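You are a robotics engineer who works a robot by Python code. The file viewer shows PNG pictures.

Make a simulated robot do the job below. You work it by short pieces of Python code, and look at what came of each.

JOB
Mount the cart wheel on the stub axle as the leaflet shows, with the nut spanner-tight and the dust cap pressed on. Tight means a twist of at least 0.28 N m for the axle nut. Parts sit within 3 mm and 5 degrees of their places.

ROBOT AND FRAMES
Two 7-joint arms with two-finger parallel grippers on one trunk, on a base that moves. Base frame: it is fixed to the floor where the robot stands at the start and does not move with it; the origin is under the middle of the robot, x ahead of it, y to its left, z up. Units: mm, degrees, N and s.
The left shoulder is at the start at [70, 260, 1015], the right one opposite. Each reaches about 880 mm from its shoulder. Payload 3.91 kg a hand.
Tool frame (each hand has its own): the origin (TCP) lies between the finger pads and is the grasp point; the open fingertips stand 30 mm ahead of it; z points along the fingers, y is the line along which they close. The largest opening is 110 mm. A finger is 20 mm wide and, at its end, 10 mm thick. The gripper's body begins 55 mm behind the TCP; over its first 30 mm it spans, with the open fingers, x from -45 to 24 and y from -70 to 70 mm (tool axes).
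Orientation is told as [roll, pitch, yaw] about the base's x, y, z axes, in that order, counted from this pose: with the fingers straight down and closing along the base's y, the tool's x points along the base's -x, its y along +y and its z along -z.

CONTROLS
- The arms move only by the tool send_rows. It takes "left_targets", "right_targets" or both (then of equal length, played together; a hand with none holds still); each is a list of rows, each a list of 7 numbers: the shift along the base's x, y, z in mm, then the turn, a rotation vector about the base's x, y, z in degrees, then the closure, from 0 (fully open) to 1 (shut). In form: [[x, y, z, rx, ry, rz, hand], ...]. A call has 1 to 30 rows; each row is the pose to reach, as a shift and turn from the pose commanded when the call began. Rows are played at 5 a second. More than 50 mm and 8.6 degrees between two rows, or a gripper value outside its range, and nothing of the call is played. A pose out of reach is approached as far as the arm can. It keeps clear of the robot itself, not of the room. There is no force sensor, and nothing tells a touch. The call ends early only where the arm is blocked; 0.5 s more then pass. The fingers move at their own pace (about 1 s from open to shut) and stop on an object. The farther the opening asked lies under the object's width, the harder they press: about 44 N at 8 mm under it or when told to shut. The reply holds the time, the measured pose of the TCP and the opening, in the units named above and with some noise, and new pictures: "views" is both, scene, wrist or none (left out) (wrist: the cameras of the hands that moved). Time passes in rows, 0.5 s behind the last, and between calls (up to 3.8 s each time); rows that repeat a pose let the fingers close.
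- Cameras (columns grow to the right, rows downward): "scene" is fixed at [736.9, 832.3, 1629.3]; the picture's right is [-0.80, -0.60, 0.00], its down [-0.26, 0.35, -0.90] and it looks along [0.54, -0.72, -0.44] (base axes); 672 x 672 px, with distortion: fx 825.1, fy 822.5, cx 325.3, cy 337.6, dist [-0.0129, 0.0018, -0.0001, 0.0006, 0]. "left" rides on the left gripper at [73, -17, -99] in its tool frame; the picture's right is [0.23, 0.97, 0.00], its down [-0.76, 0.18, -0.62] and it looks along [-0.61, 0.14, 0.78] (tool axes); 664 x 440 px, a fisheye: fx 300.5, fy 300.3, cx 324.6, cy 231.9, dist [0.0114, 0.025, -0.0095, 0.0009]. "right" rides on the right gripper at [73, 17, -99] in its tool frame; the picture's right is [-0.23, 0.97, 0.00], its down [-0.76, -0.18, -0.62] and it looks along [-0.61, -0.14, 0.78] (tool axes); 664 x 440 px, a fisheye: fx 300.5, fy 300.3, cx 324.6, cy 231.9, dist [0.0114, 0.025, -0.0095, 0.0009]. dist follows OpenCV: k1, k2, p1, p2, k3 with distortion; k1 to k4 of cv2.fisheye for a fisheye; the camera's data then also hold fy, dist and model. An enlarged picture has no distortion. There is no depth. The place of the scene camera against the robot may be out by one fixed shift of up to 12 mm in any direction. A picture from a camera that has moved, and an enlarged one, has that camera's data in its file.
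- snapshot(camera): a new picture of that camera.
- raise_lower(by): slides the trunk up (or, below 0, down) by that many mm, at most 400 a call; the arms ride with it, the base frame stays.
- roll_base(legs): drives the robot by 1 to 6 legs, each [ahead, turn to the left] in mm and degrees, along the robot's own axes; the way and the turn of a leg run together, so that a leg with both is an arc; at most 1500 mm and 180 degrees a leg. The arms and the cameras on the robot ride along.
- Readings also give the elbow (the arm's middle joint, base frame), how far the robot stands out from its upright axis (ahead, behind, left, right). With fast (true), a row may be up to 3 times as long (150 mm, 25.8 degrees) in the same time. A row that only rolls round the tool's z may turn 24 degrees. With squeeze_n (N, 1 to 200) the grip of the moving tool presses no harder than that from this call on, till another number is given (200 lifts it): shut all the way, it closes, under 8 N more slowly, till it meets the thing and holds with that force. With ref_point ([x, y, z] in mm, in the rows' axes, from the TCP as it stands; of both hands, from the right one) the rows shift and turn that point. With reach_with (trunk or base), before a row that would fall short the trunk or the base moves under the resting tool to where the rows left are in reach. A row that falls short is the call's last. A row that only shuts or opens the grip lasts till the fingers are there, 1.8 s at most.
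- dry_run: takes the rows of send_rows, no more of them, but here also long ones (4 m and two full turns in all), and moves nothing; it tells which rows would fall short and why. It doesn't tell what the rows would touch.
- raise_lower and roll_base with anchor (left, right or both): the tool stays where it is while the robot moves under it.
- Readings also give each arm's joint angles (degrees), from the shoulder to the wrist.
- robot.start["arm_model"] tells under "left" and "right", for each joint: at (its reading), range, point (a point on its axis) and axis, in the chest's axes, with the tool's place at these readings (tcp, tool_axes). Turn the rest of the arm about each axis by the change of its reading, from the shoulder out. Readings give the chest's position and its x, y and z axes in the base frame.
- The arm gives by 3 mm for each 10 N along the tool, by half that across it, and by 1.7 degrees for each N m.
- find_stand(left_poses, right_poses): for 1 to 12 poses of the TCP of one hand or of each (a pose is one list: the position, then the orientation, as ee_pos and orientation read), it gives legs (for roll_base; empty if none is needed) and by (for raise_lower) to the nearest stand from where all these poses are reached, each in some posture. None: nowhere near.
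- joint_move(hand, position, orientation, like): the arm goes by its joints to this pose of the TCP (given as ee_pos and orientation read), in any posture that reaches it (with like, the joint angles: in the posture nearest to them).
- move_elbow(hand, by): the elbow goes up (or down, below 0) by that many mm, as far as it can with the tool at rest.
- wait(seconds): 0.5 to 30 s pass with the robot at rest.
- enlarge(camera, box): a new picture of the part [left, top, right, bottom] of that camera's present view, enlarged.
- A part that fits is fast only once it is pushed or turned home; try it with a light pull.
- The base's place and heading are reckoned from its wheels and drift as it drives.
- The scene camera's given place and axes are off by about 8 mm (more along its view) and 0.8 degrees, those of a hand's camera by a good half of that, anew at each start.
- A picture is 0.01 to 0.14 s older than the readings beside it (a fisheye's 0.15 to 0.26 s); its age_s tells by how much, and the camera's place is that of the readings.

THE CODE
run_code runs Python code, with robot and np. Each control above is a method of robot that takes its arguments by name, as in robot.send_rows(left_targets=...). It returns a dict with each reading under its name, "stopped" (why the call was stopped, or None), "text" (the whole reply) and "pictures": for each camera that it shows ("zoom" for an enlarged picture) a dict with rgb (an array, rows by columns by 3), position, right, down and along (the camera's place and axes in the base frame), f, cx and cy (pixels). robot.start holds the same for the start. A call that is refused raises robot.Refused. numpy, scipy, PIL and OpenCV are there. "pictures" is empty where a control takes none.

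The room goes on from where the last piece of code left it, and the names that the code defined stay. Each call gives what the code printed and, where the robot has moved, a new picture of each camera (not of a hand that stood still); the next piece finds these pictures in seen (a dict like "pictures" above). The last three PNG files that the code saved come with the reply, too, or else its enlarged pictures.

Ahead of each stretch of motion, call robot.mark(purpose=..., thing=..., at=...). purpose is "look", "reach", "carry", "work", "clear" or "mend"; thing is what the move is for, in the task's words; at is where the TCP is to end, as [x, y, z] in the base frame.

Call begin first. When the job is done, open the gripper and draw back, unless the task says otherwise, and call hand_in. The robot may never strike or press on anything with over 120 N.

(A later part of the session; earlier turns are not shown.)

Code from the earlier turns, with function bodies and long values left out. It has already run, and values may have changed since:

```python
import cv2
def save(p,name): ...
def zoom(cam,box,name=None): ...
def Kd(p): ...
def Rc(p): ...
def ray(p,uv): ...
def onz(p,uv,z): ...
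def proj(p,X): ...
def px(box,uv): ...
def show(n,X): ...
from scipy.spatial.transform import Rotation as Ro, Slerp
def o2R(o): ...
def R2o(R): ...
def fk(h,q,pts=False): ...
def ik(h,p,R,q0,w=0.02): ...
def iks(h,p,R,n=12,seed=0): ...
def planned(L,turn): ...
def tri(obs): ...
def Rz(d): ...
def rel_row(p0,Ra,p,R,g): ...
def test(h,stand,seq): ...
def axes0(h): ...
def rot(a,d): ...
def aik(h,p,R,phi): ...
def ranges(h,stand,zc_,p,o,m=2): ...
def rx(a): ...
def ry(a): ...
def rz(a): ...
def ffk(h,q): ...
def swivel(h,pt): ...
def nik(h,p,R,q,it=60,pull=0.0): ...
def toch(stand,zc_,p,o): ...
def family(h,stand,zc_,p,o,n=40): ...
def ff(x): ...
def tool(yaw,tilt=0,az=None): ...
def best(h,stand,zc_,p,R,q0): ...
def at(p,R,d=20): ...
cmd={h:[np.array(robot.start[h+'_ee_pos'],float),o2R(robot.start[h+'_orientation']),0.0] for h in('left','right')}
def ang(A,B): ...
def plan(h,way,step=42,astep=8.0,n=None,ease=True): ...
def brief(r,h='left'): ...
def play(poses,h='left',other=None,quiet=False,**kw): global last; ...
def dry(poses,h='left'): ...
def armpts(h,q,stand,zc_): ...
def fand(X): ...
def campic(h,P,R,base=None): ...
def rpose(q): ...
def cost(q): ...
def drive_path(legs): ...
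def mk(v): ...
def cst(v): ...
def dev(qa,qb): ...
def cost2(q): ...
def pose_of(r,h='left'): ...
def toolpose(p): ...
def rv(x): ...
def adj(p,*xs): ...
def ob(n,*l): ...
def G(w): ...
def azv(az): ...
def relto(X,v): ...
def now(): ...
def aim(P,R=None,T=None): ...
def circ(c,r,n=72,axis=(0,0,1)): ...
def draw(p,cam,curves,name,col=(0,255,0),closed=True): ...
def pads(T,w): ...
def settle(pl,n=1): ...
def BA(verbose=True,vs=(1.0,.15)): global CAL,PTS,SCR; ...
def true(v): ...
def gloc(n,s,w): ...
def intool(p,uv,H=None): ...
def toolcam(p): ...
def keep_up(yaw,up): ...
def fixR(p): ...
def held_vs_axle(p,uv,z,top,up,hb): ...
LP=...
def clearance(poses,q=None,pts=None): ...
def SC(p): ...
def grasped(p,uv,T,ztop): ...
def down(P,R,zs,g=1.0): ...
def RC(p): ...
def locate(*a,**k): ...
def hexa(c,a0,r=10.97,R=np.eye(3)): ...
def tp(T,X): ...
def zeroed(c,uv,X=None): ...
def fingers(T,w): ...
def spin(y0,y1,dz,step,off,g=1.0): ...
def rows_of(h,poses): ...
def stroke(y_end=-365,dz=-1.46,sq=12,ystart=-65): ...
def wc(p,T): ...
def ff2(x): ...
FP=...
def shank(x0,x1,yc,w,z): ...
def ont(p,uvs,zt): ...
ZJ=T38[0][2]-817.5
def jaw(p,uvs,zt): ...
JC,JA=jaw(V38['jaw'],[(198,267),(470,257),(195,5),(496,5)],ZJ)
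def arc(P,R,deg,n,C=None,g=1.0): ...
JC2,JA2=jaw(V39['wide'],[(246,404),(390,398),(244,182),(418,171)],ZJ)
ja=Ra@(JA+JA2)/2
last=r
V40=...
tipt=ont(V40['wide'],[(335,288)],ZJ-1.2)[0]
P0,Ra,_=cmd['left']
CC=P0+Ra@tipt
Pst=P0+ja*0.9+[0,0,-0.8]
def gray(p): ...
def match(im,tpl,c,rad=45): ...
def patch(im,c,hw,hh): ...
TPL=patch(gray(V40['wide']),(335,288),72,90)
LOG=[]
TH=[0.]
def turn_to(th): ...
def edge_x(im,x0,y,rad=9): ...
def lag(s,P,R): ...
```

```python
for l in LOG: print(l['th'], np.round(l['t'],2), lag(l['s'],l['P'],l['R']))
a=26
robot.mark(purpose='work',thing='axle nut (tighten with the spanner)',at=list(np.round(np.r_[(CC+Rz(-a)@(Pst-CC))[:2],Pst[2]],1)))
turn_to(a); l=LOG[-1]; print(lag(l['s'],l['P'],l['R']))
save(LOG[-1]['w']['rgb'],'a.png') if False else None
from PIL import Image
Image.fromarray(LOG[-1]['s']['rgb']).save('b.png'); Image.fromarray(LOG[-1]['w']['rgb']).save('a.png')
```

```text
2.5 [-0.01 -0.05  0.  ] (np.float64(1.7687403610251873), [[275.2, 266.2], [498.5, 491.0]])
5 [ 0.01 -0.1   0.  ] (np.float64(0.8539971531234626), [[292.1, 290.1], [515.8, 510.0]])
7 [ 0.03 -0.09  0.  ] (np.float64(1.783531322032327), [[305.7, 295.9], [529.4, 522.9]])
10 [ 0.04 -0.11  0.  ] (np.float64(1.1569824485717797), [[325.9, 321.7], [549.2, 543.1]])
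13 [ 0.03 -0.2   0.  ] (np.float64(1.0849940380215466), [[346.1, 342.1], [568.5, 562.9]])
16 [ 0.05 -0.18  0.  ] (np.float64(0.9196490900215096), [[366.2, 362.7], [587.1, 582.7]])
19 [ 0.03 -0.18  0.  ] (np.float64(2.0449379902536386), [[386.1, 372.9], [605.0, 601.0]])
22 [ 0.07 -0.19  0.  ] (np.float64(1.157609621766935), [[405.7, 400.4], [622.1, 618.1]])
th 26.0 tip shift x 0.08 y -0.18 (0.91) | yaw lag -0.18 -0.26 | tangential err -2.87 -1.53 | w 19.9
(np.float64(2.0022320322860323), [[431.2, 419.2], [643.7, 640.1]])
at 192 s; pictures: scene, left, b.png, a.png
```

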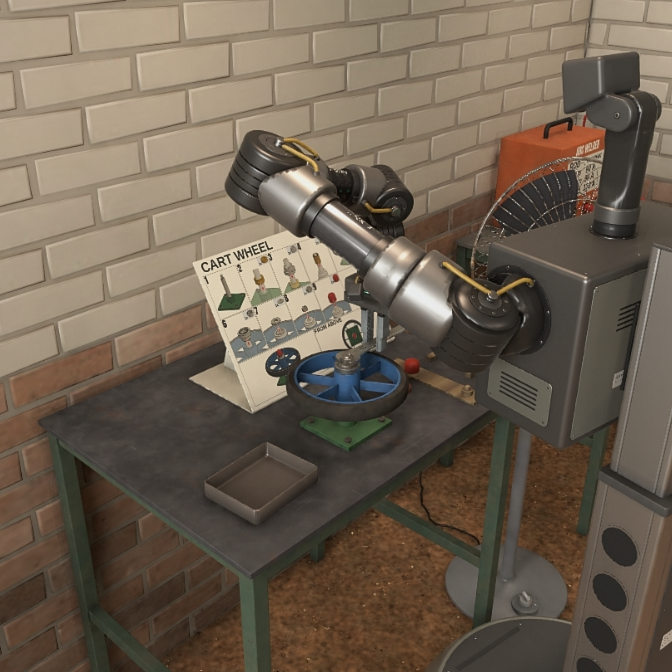

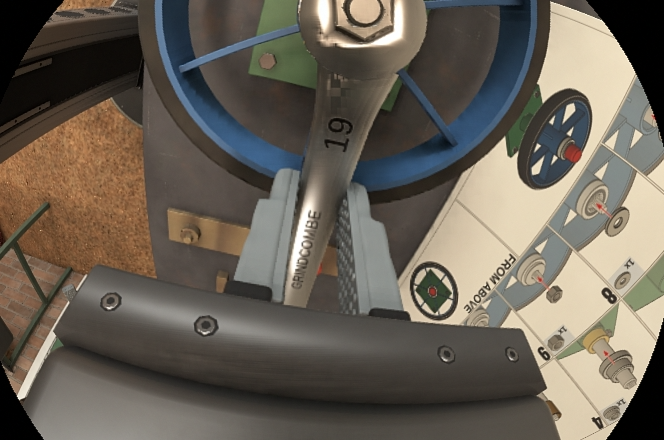

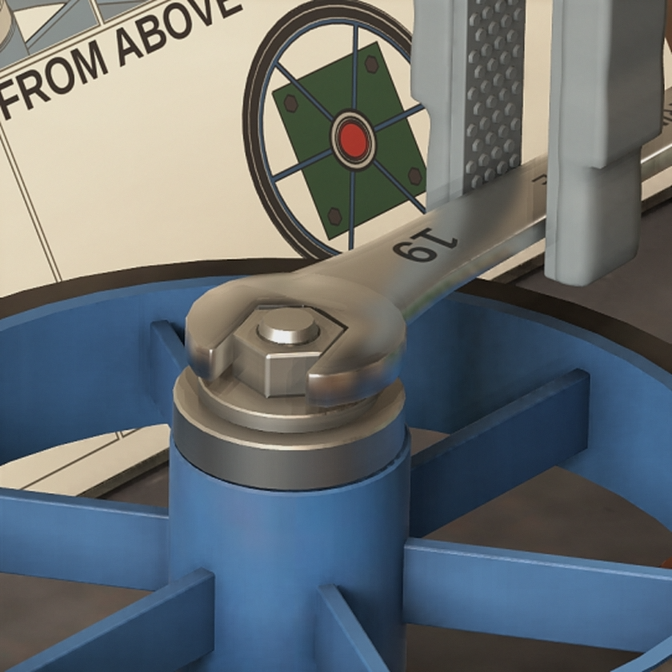

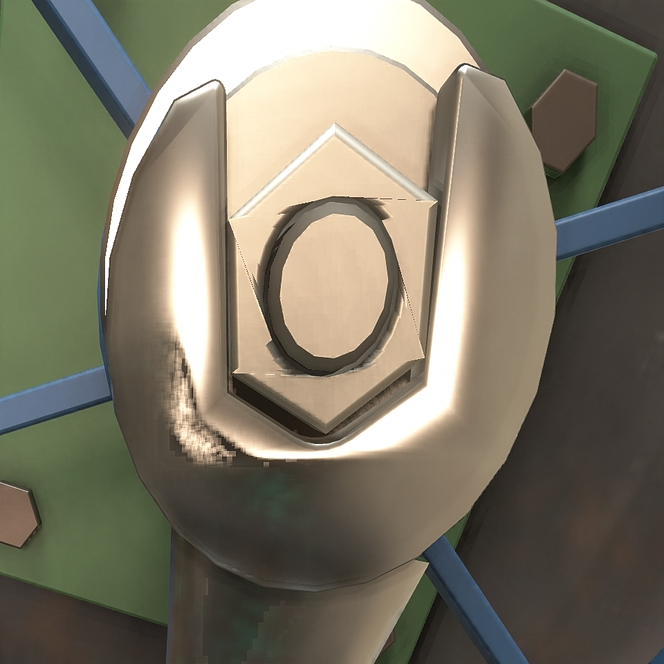

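```python
def avgpose(n=6):
    P,R,_=cmd['left']; E=[];Y=[]
    for i in range(n):
        p=robot.snapshot(camera='left')['pictures']['left']; t=toolpose(p)
        E.append(t[0]-P); Y.append(np.degrees(Ro.from_matrix(t[1]@R.T).as_rotvec()))
    E=np.array(E);Y=np.array(Y)
    return E.mean(0),E.std(0),Y.mean(0),Y.std(0)
print([np.round(x,2) for x in avgpose()])
for l in LOG:
    t=toolpose(l['w']); print(l['th'], np.round(t[0]-l['P'],2), np.round(np.degrees(Ro.from_matrix(t[1]@l['R'].T).as_rotvec()),2))
```

```text
[array([0.45, 0.26, 0.3 ]), array([0., 0., 0.]), array([-0.26, -0.04, -0.26]), array([0., 0., 0.])]
2.5 [0.76 1.17 0.32] [ 0.22 -0.01  0.04]
5 [ 0.73 -0.73  1.09] [ 0.02 -0.09 -0.13]
7 [-0.16  1.42  0.92] [ 0.07 -0.23 -0.04]
10 [0.92 0.19 1.46] [-0.17 -0.18 -0.06]
13 [0.71 0.36 0.45] [-0.25 -0.18 -0.21]
16 [0.42 0.33 1.5 ] [-0.02 -0.04 -0.35]
19 [0.66 1.92 1.55] [-0.33  0.06 -0.33]
22 [ 0.99 -0.42  0.83] [-0.25  0.16 -0.21]
26 [0.45 0.26 0.3 ] [-0.26 -0.04 -0.26]
at 192 s; pictures: none, as the robot has not moved
```

```python
print(np.array(LP).shape, np.array(LP).min(0), np.array(LP).max(0))
A=np.array(LP); c0=A.mean(0); u,s_,vt=np.linalg.svd(A-c0,full_matrices=False); print(s_,vt[2])
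z=zoom('left',[400,130,620,350],'a.png')
```

```text
(900, 3) [1565.45128319 -573.69546288  806.4111082 ] [1763.75630693 -141.85008133 1066.37906793]
[3739.15640053 2680.68357209    4.14171904] [-0.86187509  0.10568745  0.49598538]
at 192 s; pictures: a.png
```

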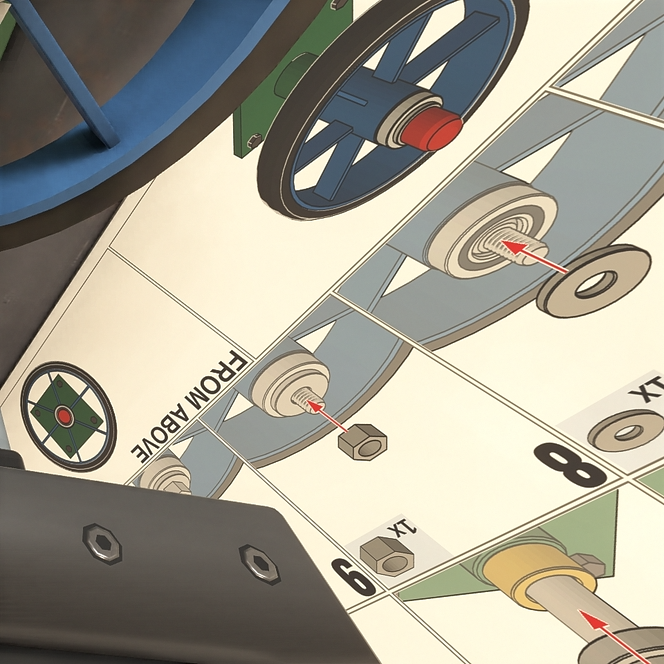

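```python
LN=vt[2].copy(); LC0=c0.copy(); sift=cv2.SIFT_create(3000)
def Tth(a): return (np.r_[(CC+Rz(-a)@(Pst-CC))[:2],Pst[2]]+[-1.1,1,0],Rz(-a)@Ra)
def feats(z):
    g=cv2.cvtColor(z['rgb'],cv2.COLOR_RGB2GRAY); k,d=sift.detectAndCompute(g,None); return np.array([x.pt for x in k]),d
from scipy.optimize import least_squares
def turned(z0,a0,z1,a1):
    (u0,d0),(u1,d1)=feats(z0),feats(z1); m=cv2.BFMatcher().knnMatch(d0,d1,k=2); m=[x for x,y in m if x.distance<.75*y.distance]
    p0=u0[[x.queryIdx for x in m]]; p1=u1[[x.trainIdx for x in m]]
    c=wc(z0,Tth(a0)); v=ray(c,p0); o=c['position']; X=o+v*(((LC0-o)@LN)/(v@LN))[:,None]
    ok=(X[:,2]>815)&(np.linalg.norm(proj(wc(z1,Tth(a1)),X)-p1,axis=1)<25)&(np.linalg.norm(p0-p1,axis=1)>4)
    f=lambda x:(proj(wc(z1,Tth(x[0])),X[ok])-p1[ok]).ravel()
    s=least_squares(f,[a1],loss='soft_l1',f_scale=1.); return s.x[0],int(ok.sum()),np.median(np.abs(s.fun))
LB=[400,130,620,350]; ZL=[(26,z,26.0)]
def step(a):
    robot.mark(purpose='work',thing='axle nut (tighten with the spanner)',at=[float(x) for x in np.round(Tth(a)[0],1)])
    t,yl=turn_to(a); z1=zoom('left',LB); a0,z0,r0=ZL[-1]; r,n,e=turned(z0,r0,z1,r0+a-a0); ZL.append((a,z1,r))
    print('   real %.2f lag %.2f (step %.2f) n %d res %.2f'%(r,a-r,(a-r)-(a0-r0),n,e)); return (a-r)-(a0-r0),a-r,t,yl
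for a in (30,34,38,42):
    ds,lg,t,yl=step(a)
    if ds>0.3 or lg>0.6 or abs(t[1]+.18)>0.5 or yl>0.35: break
Image.fromarray(LOG[-1]['s']['rgb']).save('b.png'); Image.fromarray(LOG[-1]['w']['rgb']).save('a.png')
```

```text
th 30.0 tip shift x 0.04 y -0.36 (0.91) | yaw lag -0.08 -0.26 | tangential err -2.75 -2.34 | w 19.9
   real 29.97 lag 0.03 (step 0.03) n 234 res 0.59
th 34.0 tip shift x 0.05 y -0.35 (0.90) | yaw lag -0.08 -0.23 | tangential err -2.00 -1.36 | w 19.9
   real 34.00 lag -0.00 (step -0.03) n 238 res 0.61
th 38.0 tip shift x 0.02 y -0.37 (0.87) | yaw lag -0.18 -0.29 | tangential err -2.24 -1.82 | w 19.9
   real 38.02 lag -0.02 (step -0.02) n 218 res 0.21
th 42.0 tip shift x 0.03 y -0.42 (0.87) | yaw lag -0.18 -0.16 | tangential err -1.80 -1.99 | w 19.9
   real 41.88 lag 0.12 (step 0.14) n 207 res 1.25
at 197 s; pictures: scene, left, b.png, a.png
```

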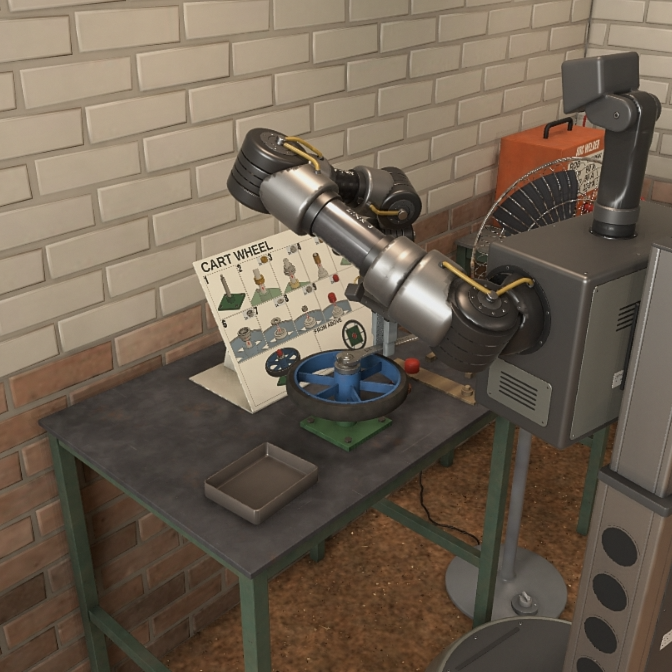

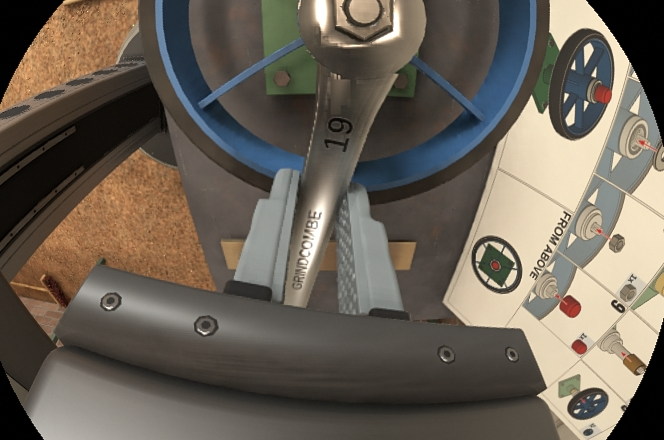

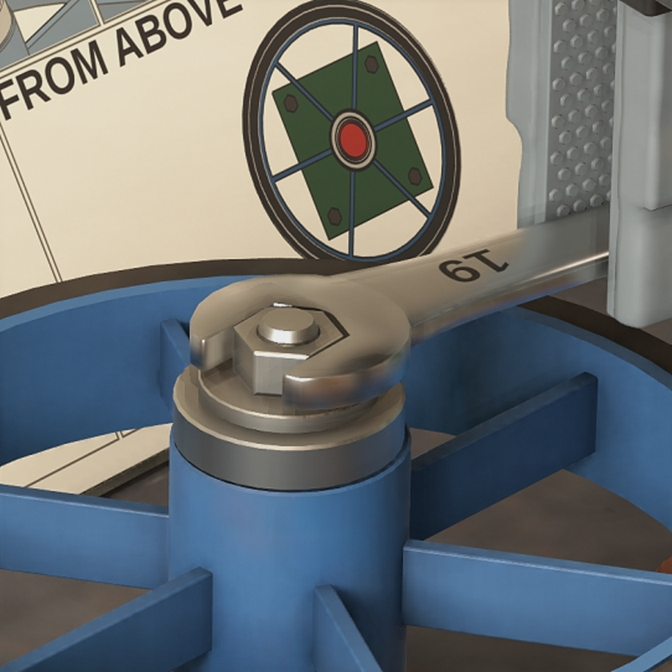

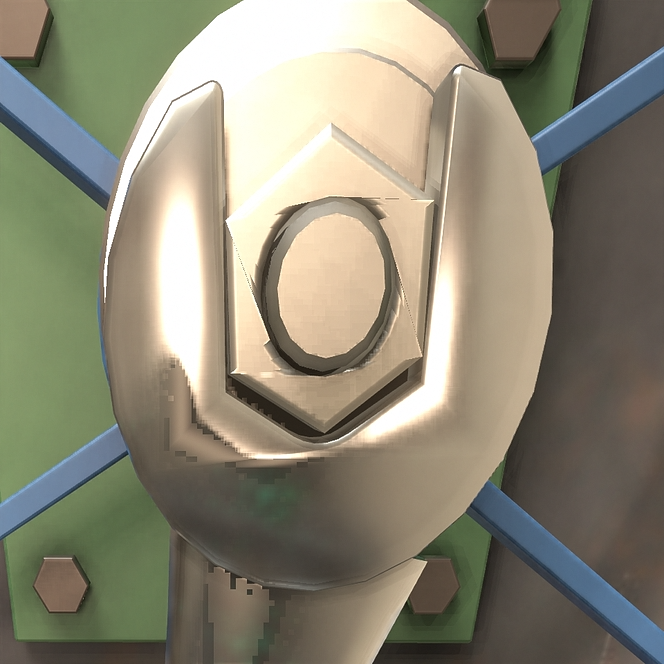

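```python
LB=[440,60,660,280]
zb=zoom('left',LB); ZL[-1]=(ZL[-1][0],zb,ZL[-1][2])
for a in (46,50,54,58):
    ds,lg,t,yl=step(a)
    if ds>0.3 or lg>0.6 or abs(t[1]+.18)>0.7 or yl>0.35: break
Image.fromarray(LOG[-1]['s']['rgb']).save('b.png'); Image.fromarray(LOG[-1]['w']['rgb']).save('a.png')
```

```text
th 46.0 tip shift x 0.02 y -0.47 (0.84) | yaw lag -0.28 -0.28 | tangential err -3.30 -3.59 | w 19.9
   real 46.23 lag -0.23 (step -0.35) n 157 res 0.52
th 50.0 tip shift x -0.03 y -0.54 (0.83) | yaw lag -0.18 -0.26 | tangential err -1.82 -1.63 | w 19.9
   real 49.95 lag 0.05 (step 0.29) n 166 res 0.83
th 54.0 tip shift x -0.00 y -0.50 (0.80) | yaw lag 0.02 -0.04 | tangential err -3.17 -2.67 | w 19.9
   real 53.79 lag 0.21 (step 0.16) n 183 res 0.64
th 58.0 tip shift x -0.03 y -0.59 (0.76) | yaw lag -0.18 -0.16 | tangential err -3.52 -2.53 | w 19.9
   real 57.89 lag 0.11 (step -0.11) n 173 res 0.82
at 202 s; pictures: scene, left, b.png, a.png
```

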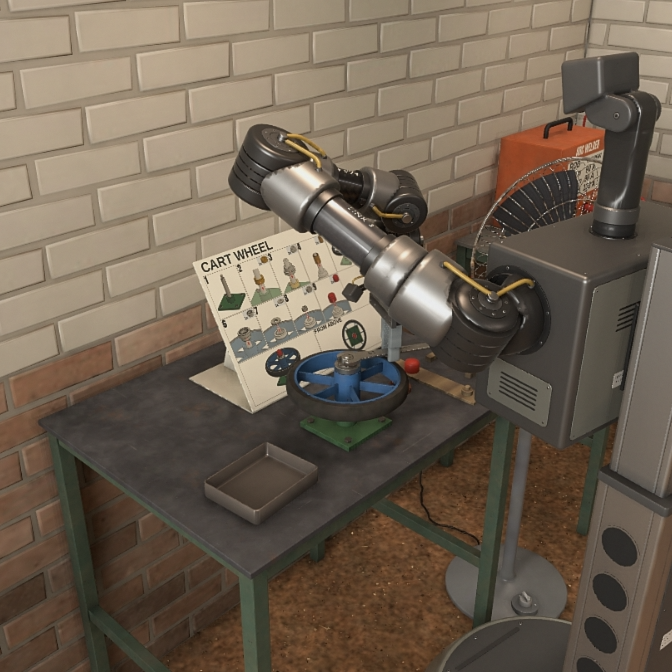

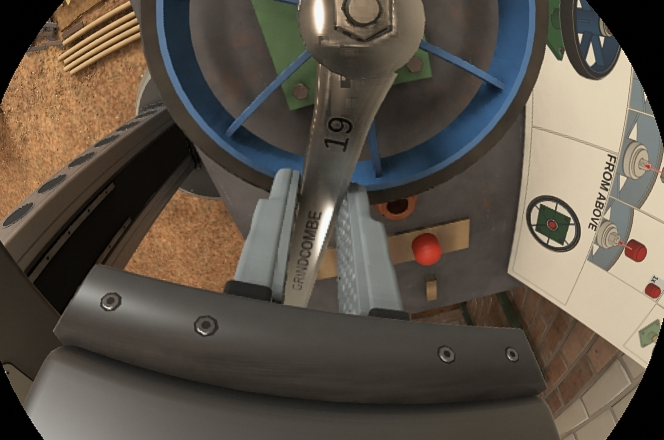

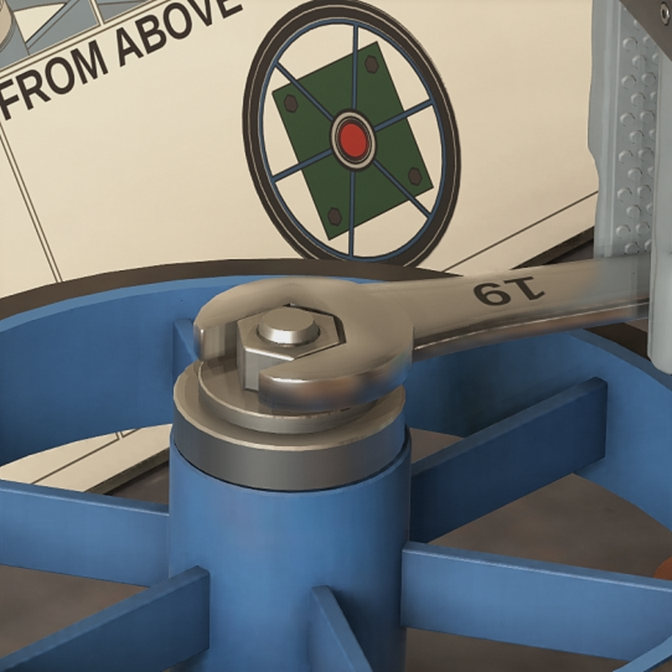

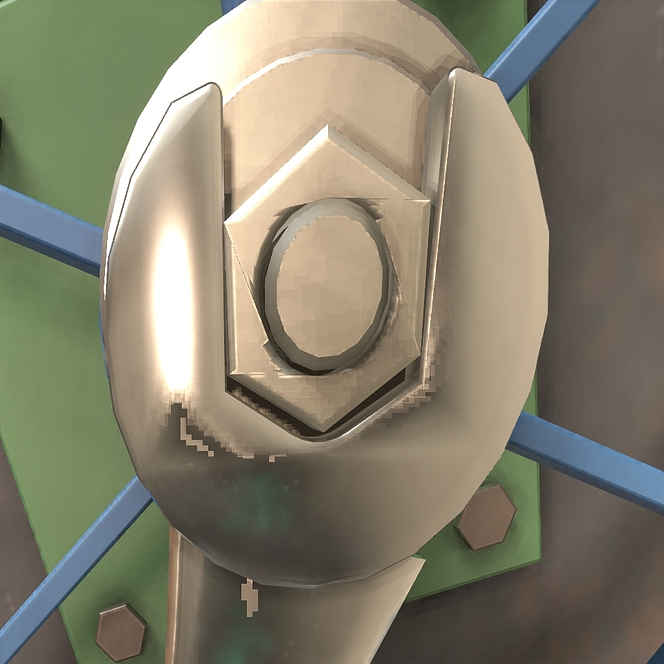

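```python
V58={'cap':zoom('left',[397,217,457,277],'a.png'),'full':robot.snapshot(camera='left')['pictures']['left']}; T58=Tth(57.9)
def arc(a0,a1,st=5):
    n=int(np.ceil(abs(a1-a0)/st)); return [(np.r_[(CC+Rz(-a)@(Pst-CC))[:2],Pst[2]],Rz(-a)@Ra,1.0) for a in np.linspace(a0,a1,n+1)[1:]]
pl=arc(58,130,4); r=robot.dry_run(left_targets=rows_of('left',pl)); print(r['text'])
print(last['left_joint angles'], last['left_elbow'] if 'left_elbow' in last else list(last.keys()))
print(clearance(pl)); print(clearance(pl,pts=FP))
```

```text
left hand would fall short: row 4, 5, 6, 7, 8, 9, 10, 11, 12, 13, 14, 15, 16, 17, 18 (row 4: joint 4 at its end (1 is at the shoulder); short by 3.0 mm and 2.0 degrees; the last pose is in reach with the trunk moved by -200.0 mm; with reach_with the robot looks for a place from which the rows are in reach)
[119.0, 22.4, -104.8, 140.2, -67.4, 14.5, 98.4] [1503.8, -77.2, 1303.1]
([(250, 197), (254, 203), (258, 209), (262, 214), (263, 220), (262, 225), (262, 231), (261, 236), (260, 236), (259, 236), (258, 236), (257, 236), (255, 237), (253, 237), (251, 237), (250, 236), (248, 234), (246, 232)], array([ 143.,   19., -147.,  144.,  -33.,   17.,   12.]))
([(300, 291), (304, 292), (308, 294), (312, 296), (315, 300), (317, 304), (319, 309), (321, 315), (324, 322), (328, 328), (332, 336), (336, 342), (340, 346), (345, 351), (350, 356), (356, 361), (362, 366), (368, 372)], array([ 143.,   19., -147.,  144.,  -33.,   17.,   12.]))
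at 202 s; pictures: scene, a.png
```

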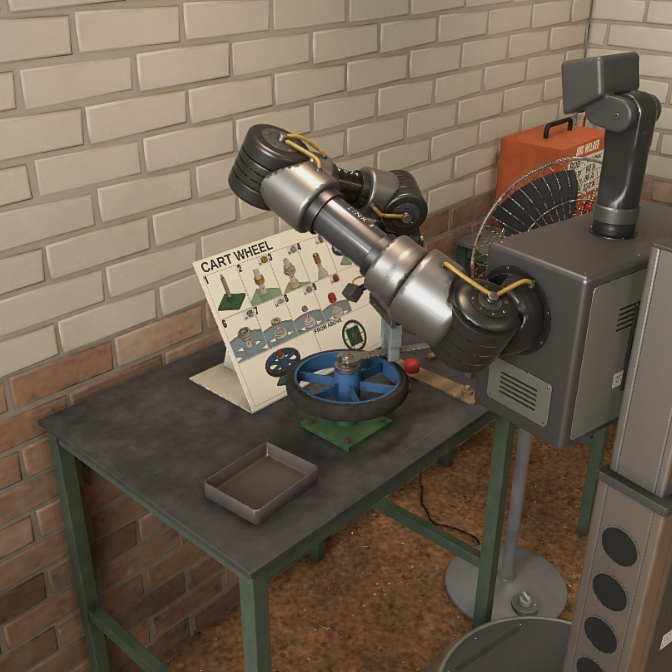

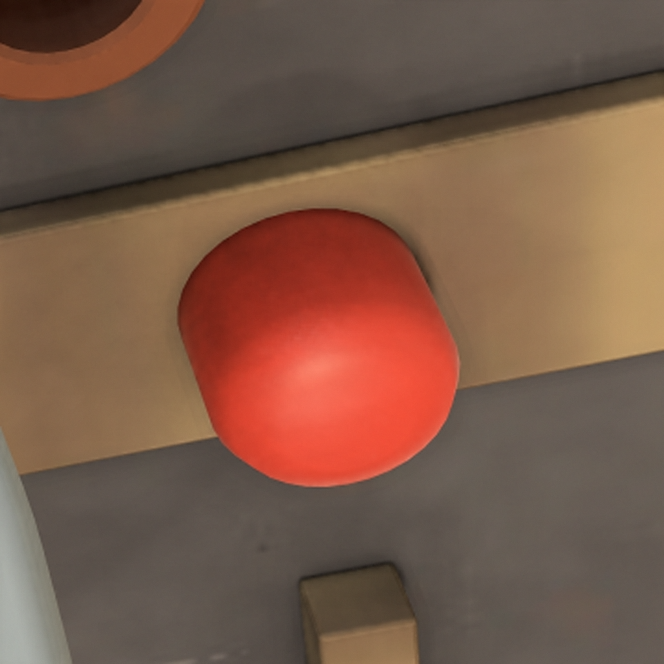

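```python
LB=[470,90,660,280]
zb=zoom('left',LB); ZL[-1]=(ZL[-1][0],zb,ZL[-1][2])
for a in (62,66):
    ds,lg,t,yl=step(a)
    if ds>0.4 or lg>0.7 or abs(t[1]+.18)>0.9 or yl>0.35: break
print(last['left_joint angles'])
Image.fromarray(LOG[-1]['s']['rgb']).save('b.png'); Image.fromarray(LOG[-1]['w']['rgb']).save('a.png')
W=[l['w']['rgb'][100:460,190:470] for l in LOG]
idx=[0,2,4,7,10,13,16,len(LOG)-1]
print([LOG[i]['th'] for i in idx])
Image.fromarray(np.vstack([np.hstack([W[i] for i in idx[:4]]),np.hstack([W[i] for i in idx[4:]])])).save('c.png')
```

```text
th 62.0 tip shift x -0.02 y -0.61 (0.73) | yaw lag -0.08 -0.08 | tangential err -2.96 -2.95 | w 19.9
   real 61.91 lag 0.09 (step -0.02) n 162 res 0.37
th 66.0 tip shift x -0.05 y -0.64 (0.69) | yaw lag -0.08 -0.09 | tangential err -3.25 -3.74 | w 19.9
   real 65.89 lag 0.11 (step 0.02) n 148 res 0.36
[119.1, 22.8, -103.9, 142.9, -67.4, 14.1, 92.9]
[2.5, 7, 13, 22, 34, 46, 58, 66]
at 204 s; pictures: scene, left, b.png, a.png, c.png
```

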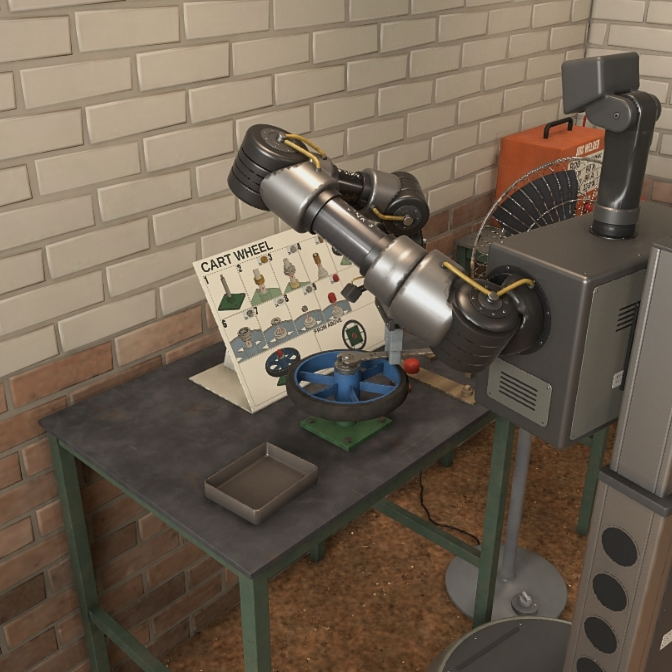

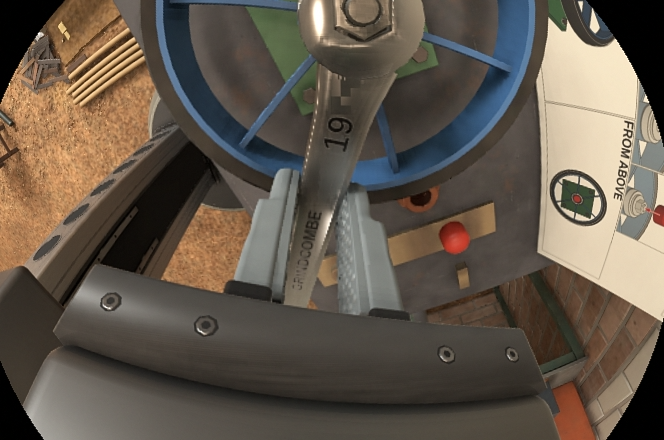

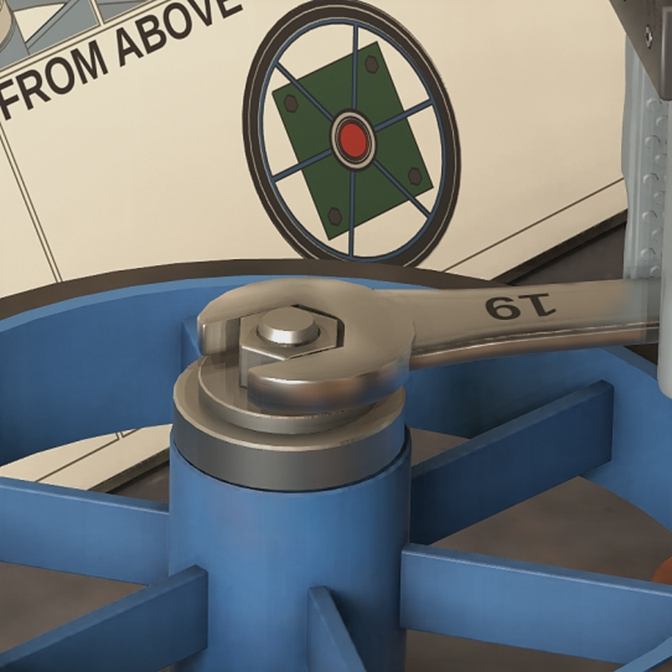

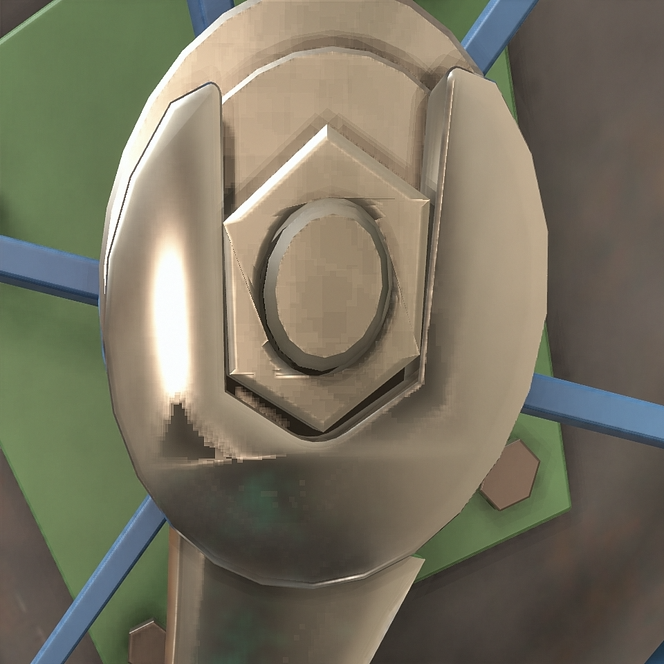

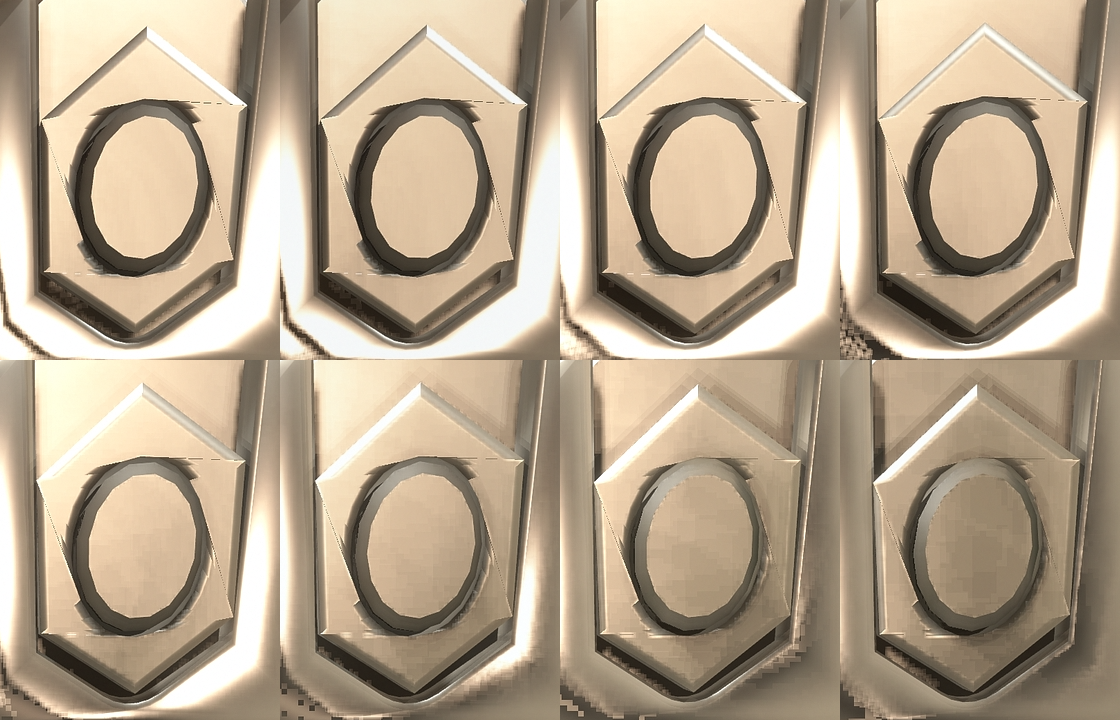

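```python
print('ZJ',ZJ,'JC',JC,'JA',JA,'tipt',tipt,'Pst',Pst,'CC',CC)
w=LOG[-1]['w']
V=ont(w,[(327,125),(430,200),(419,355),(323,432),(234,375),(224,221)],ZJ+0.5); c=V.mean(0)
az=np.degrees(np.arctan2(*(V-c)[:,[1,0]].T)); print(c.round(2),np.linalg.norm(V-c,axis=1).round(2),az.round(1),((az+30)%60-30).mean())
Lj=ont(w,[(219,92),(225,390)],ZJ); Rj=ont(w,[(450,75),(425,385)],ZJ)
for e in (Lj,Rj): d=e[0]-e[1]; print(e.round(2).tolist(),np.degrees(np.arctan2(d[1],d[0])).round(2))
print('JA az',np.degrees(np.arctan2(JA[1],JA[0])))
w0=LOG[0]['w']
V=ont(w0,[(338,127),(437,206),(423,360),(326,436),(238,373),(233,218)],ZJ+0.5); c=V.mean(0)
az=np.degrees(np.arctan2(*(V-c)[:,[1,0]].T)); print(c.round(2),np.linalg.norm(V-c,axis=1).round(2),az.round(1),((az+30)%60-30).mean())
Image.fromarray(np.hstack([w0['rgb'],w['rgb']])).save('a.png')
Image.fromarray(np.hstack([LOG[0]['g']['rgb'],LOG[-1]['g']['rgb']])).save('b.png')
```

```text
ZJ 16.64324644400392 JC [82.33174697 -2.75870119 16.64324644] JA [ 0.96307869 -0.26922006  0.        ] tipt [84.11449073 -2.95715975 15.44324644] Pst [1488.42183665 -289.29178127  958.64324644] CC [1454.87089352 -213.057741    944.        ]
[83.86 -3.59 17.14] [11.12 11.08 11.02 11.12 10.86 11.2 ] [ -18.4   41.9  102.5  162.5 -139.5  -77.4] -18.057579822543772
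[[93.99, -17.0, 16.64], [74.22, -11.25, 16.64]] -16.22
[[99.62, 2.33, 16.64], [79.37, 8.6, 16.64]] -17.2
JA az -15.617861157967926
[83.86 -2.94 17.14] [11.12 11.01 10.98 11.29 10.87 11.17] [ -16.5   43.2  104.   164.  -137.4  -75.3] -16.33419454074655
at 204 s; pictures: a.png, b.png
```

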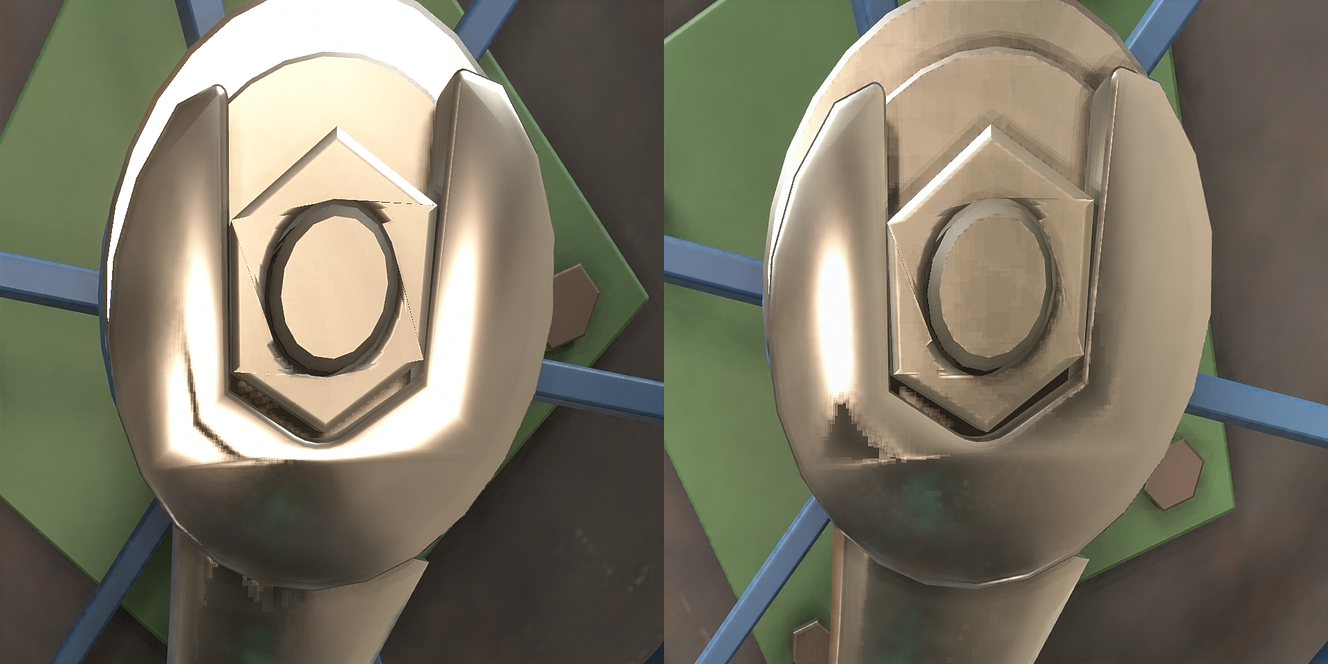

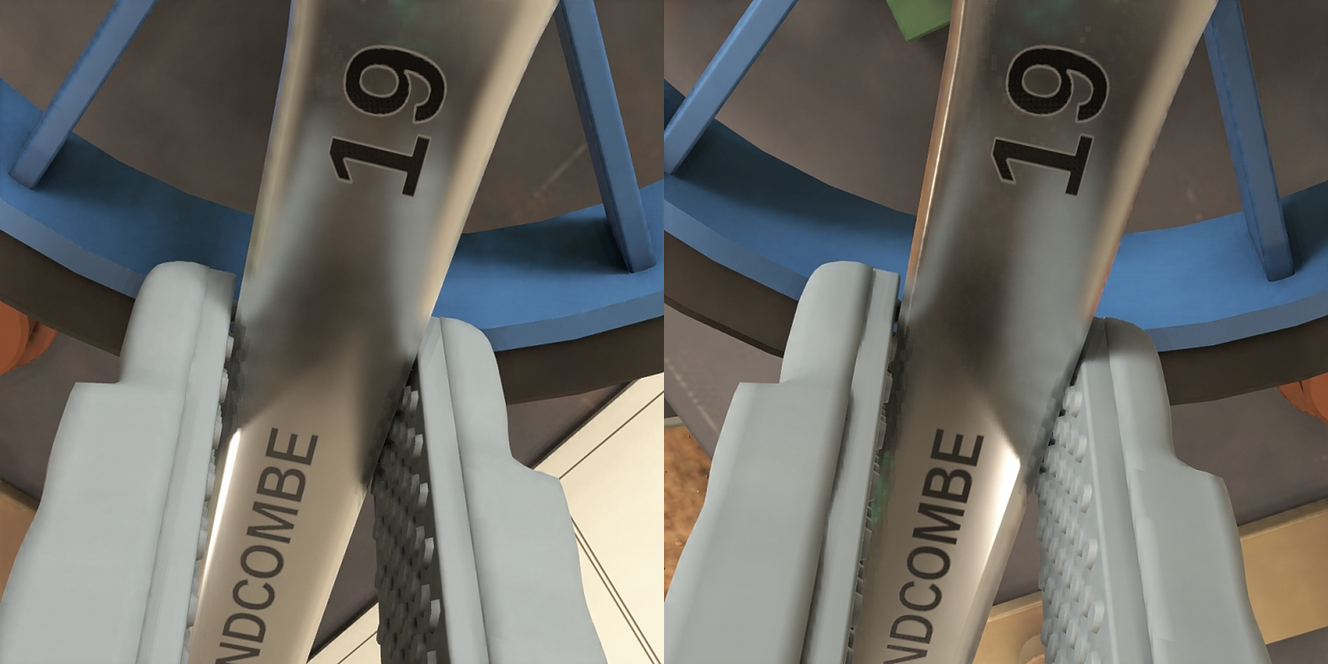

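```python
def sp(a,d=0,lat=0):
    R=Rz(-a)@Ra; P=np.r_[(CC+Rz(-a)@(Pst-CC))[:2],Pst[2]]
    return (P-R@JA*d+R@np.array([-JA[1],JA[0],0])*lat,R,1.0)
pl=[sp(64),sp(64),sp(64,8),sp(64,19),sp(62,26)]+[sp(a,27) for a in (56,48,40,32,24,16,9,5)]+[sp(4,25)]
dry(pl); print(clearance(pl)); print([p[0].round(1).tolist() for p in pl])
```

```text
dry 14 rows: every row is in reach
([(252, 200), (252, 200), (254, 202), (258, 206), (257, 204), (248, 193), (235, 178), (222, 164), (209, 150), (196, 137), (183, 125), (172, 115), (166, 110), (166, 110)], array([ 123.,   20., -119.,  120.,  -60.,   19.,  132.]))
[[1401.1, -276.6, 958.6], [1401.1, -276.6, 958.6], [1397.5, -283.8, 958.6], [1392.6, -293.6, 958.6], [1392.5, -302.1, 958.6], [1401.9, -309.1, 958.6], [1415.7, -315.5, 958.6], [1430.4, -320.0, 958.6], [1445.5, -322.4, 958.6], [1460.8, -322.6, 958.6], [1476.0, -320.7, 958.6], [1489.0, -317.3, 958.6], [1496.2, -314.7, 958.6], [1496.8, -312.3, 958.6]]
at 204 s; pictures: scene
```

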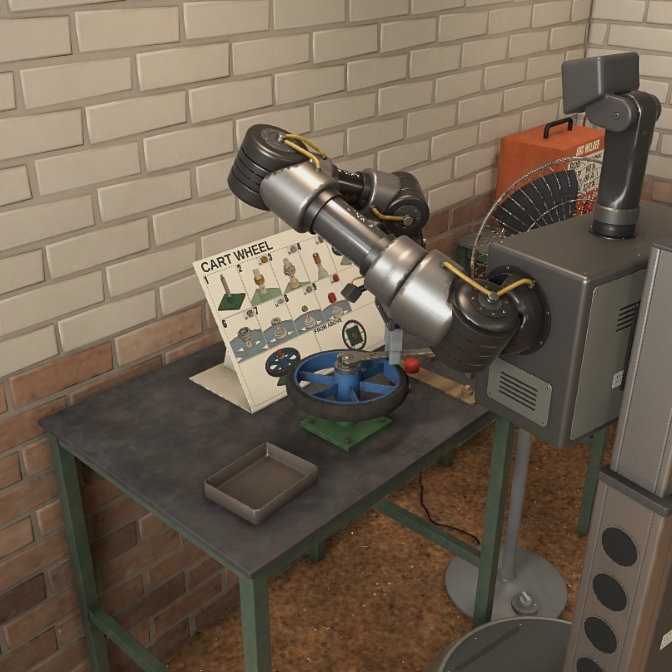

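```python
robot.mark(purpose='work',thing='axle nut (reset the spanner one flat back)',at=[1496.8,-312.3,958.6])
t,yl=turn_to(64); z1=zoom('left',LB); a0,z0,r0=ZL[-1]; print(turned(z0,r0,z1,r0-2), 'before',r0)
Image.fromarray(LOG[-1]['w']['rgb']).save('c.png')
play(pl[2:],quiet=True); last=robot.wait(seconds=0.5); brief(last,'left')
w=zoom('left',[270,0,450,50],'a.png'); s=zoom('scene',[315,320,390,395],'b.png')
```

```text
th 64.0 tip shift x 0.26 y -0.32 (0.72) | yaw lag -0.68 -0.63 | tangential err -2.01 -0.50 | w 19.9
(np.float64(64.5873468619321), 163, np.float64(0.700789170914561)) before 65.89067949508508
t 208.4 stopped None | pos [1495.8, -313.3, 959.2] ori [0.2, 0.2, -72.3] w 19.9 
 q [116.6, 22.1, -109.1, 119.6, -70.5, 17.1, 131.1] elbow [1511.6, -84.6, 1287.7] chest [1021.9, -325.5, 1135.9]
 meas-cmd [-1.02 -1.01  0.56] [ 0.25 -0.13 -0.18]
at 208 s; pictures: scene, left, c.png, a.png, b.png
```

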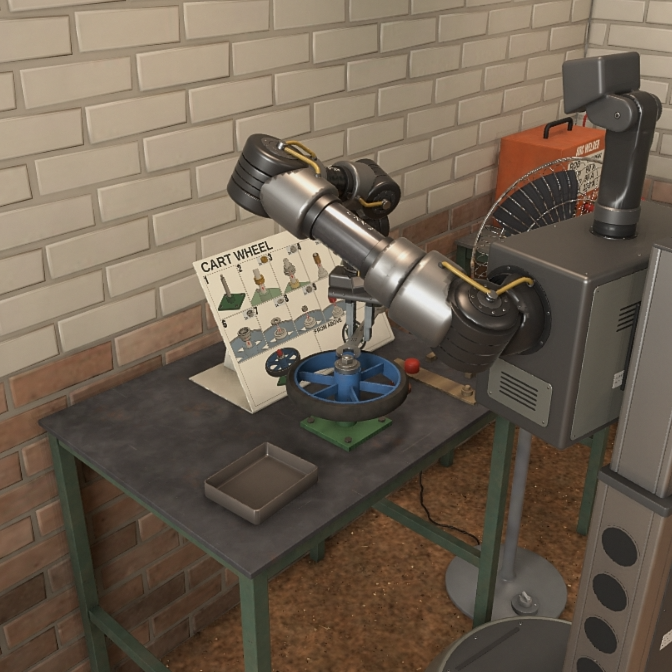

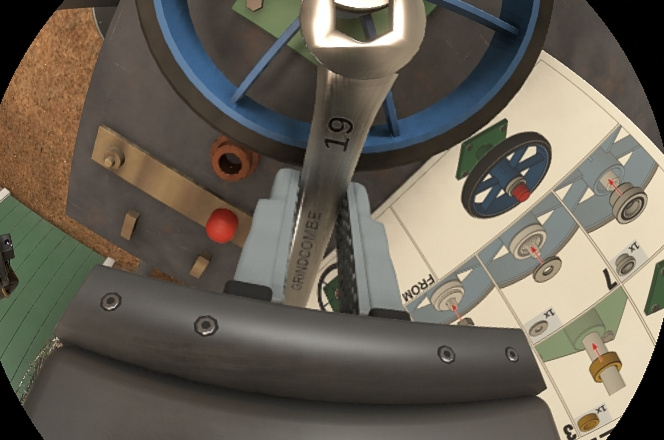

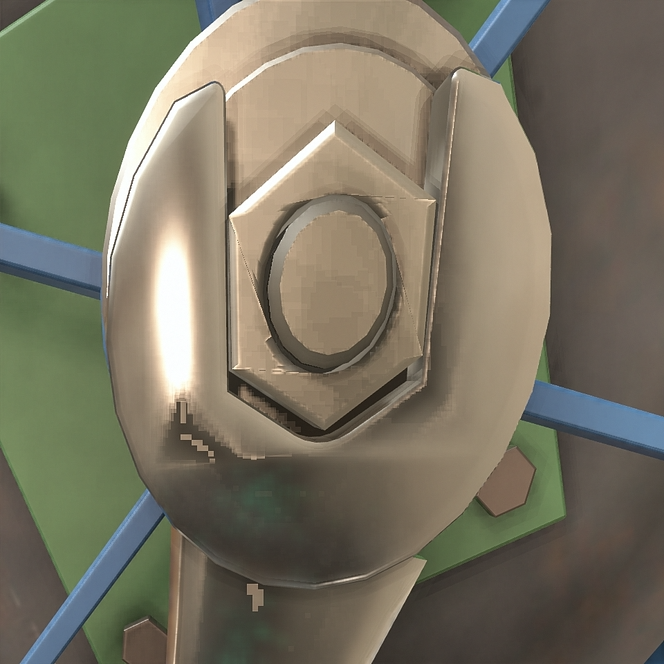

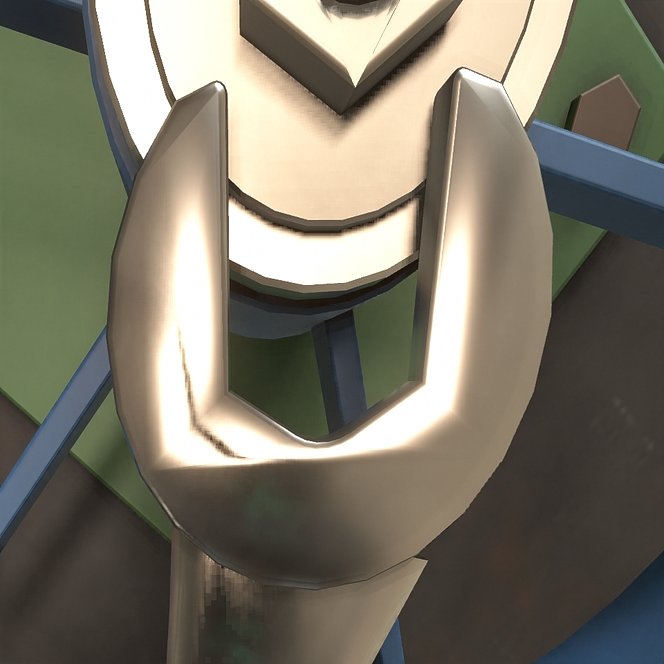

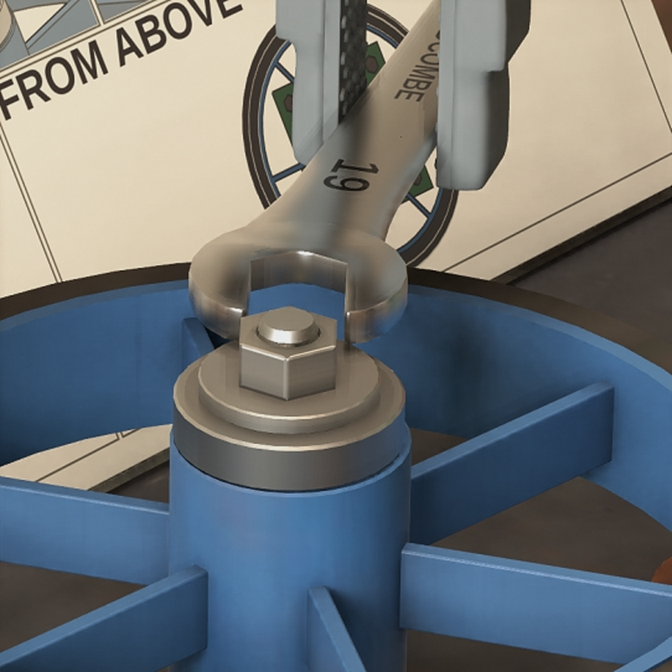

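```python
JN=np.array([-JA[1],JA[0],0])
def jl(X): X=np.atleast_2d(X); return np.c_[(X-tipt)@JA,(X-tipt)@JN].round(2).tolist()
print('nut near vertex',jl(ont(w,[(355,88)],ZJ+0.5)),'edge pts',jl(ont(w,[(256,3),(447,3)],ZJ+0.5)))
print('nut bottom near vertex',jl(ont(w,[(345,115)],ZJ+9.5)),'left bottom',jl(ont(w,[(240,33)],ZJ+9.5)))
print('jaw L',jl(ont(w,[(224,95),(228,388)],ZJ)),'jaw R',jl(ont(w,[(455,80),(426,385)],ZJ)))
def circfit(X):
    A=np.c_[2*X[:,:2],np.ones(len(X))]; s=np.linalg.lstsq(A,(X[:,:2]**2).sum(1),rcond=None)[0]; return np.r_[s[:2],X[0,2]],np.sqrt(s[2]+s[0]**2+s[1]**2)
c,r_=circfit(ont(w,[(136,10),(150,75),(240,187),(275,210),(320,220),(370,213),(415,187),(510,70),(528,10)],ZJ+7.6)); print('washer',jl(c),r_)
zz=zoom('left',[320,0,400,20],'a.png')
```

```text
nut near vertex [[13.16, 1.12]] edge pts [[18.31, -7.63], [17.69, 8.51]]
nut bottom near vertex [[13.08, 1.49]] left bottom [[18.63, -8.61]]
jaw L [[13.1, -10.43], [-7.15, -10.34]] jaw R [[13.2, 9.75], [-7.69, 9.96]]
washer [[24.3, -0.06]] 18.59639453572953
at 208 s; pictures: a.png
```

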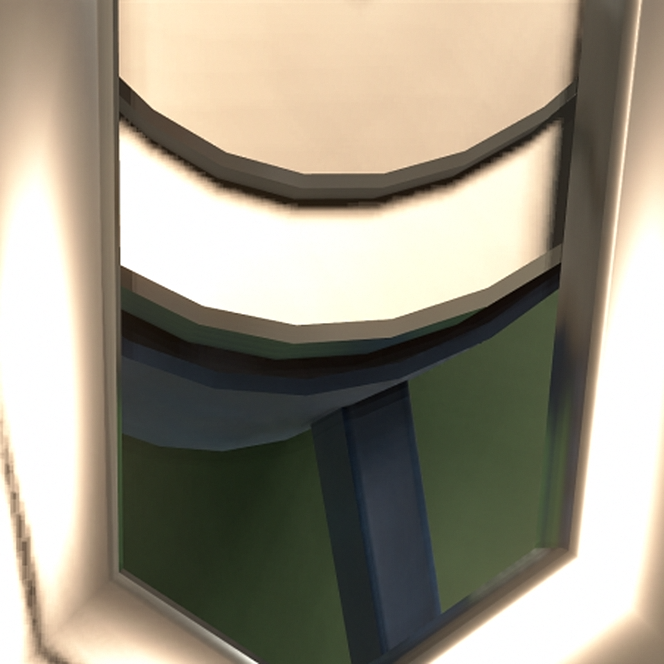

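```python
robot.mark(purpose='work',thing='axle nut (slide the spanner on again)',at=[float(x) for x in sp(4,0,1.0)[0].round(1)])
play([sp(4,20,1.2)],quiet=True); last=robot.wait(seconds=0.5)
w=zoom('left',[270,0,450,50],'a.png')
```

```text
at 210 s; pictures: scene, left, a.png
```

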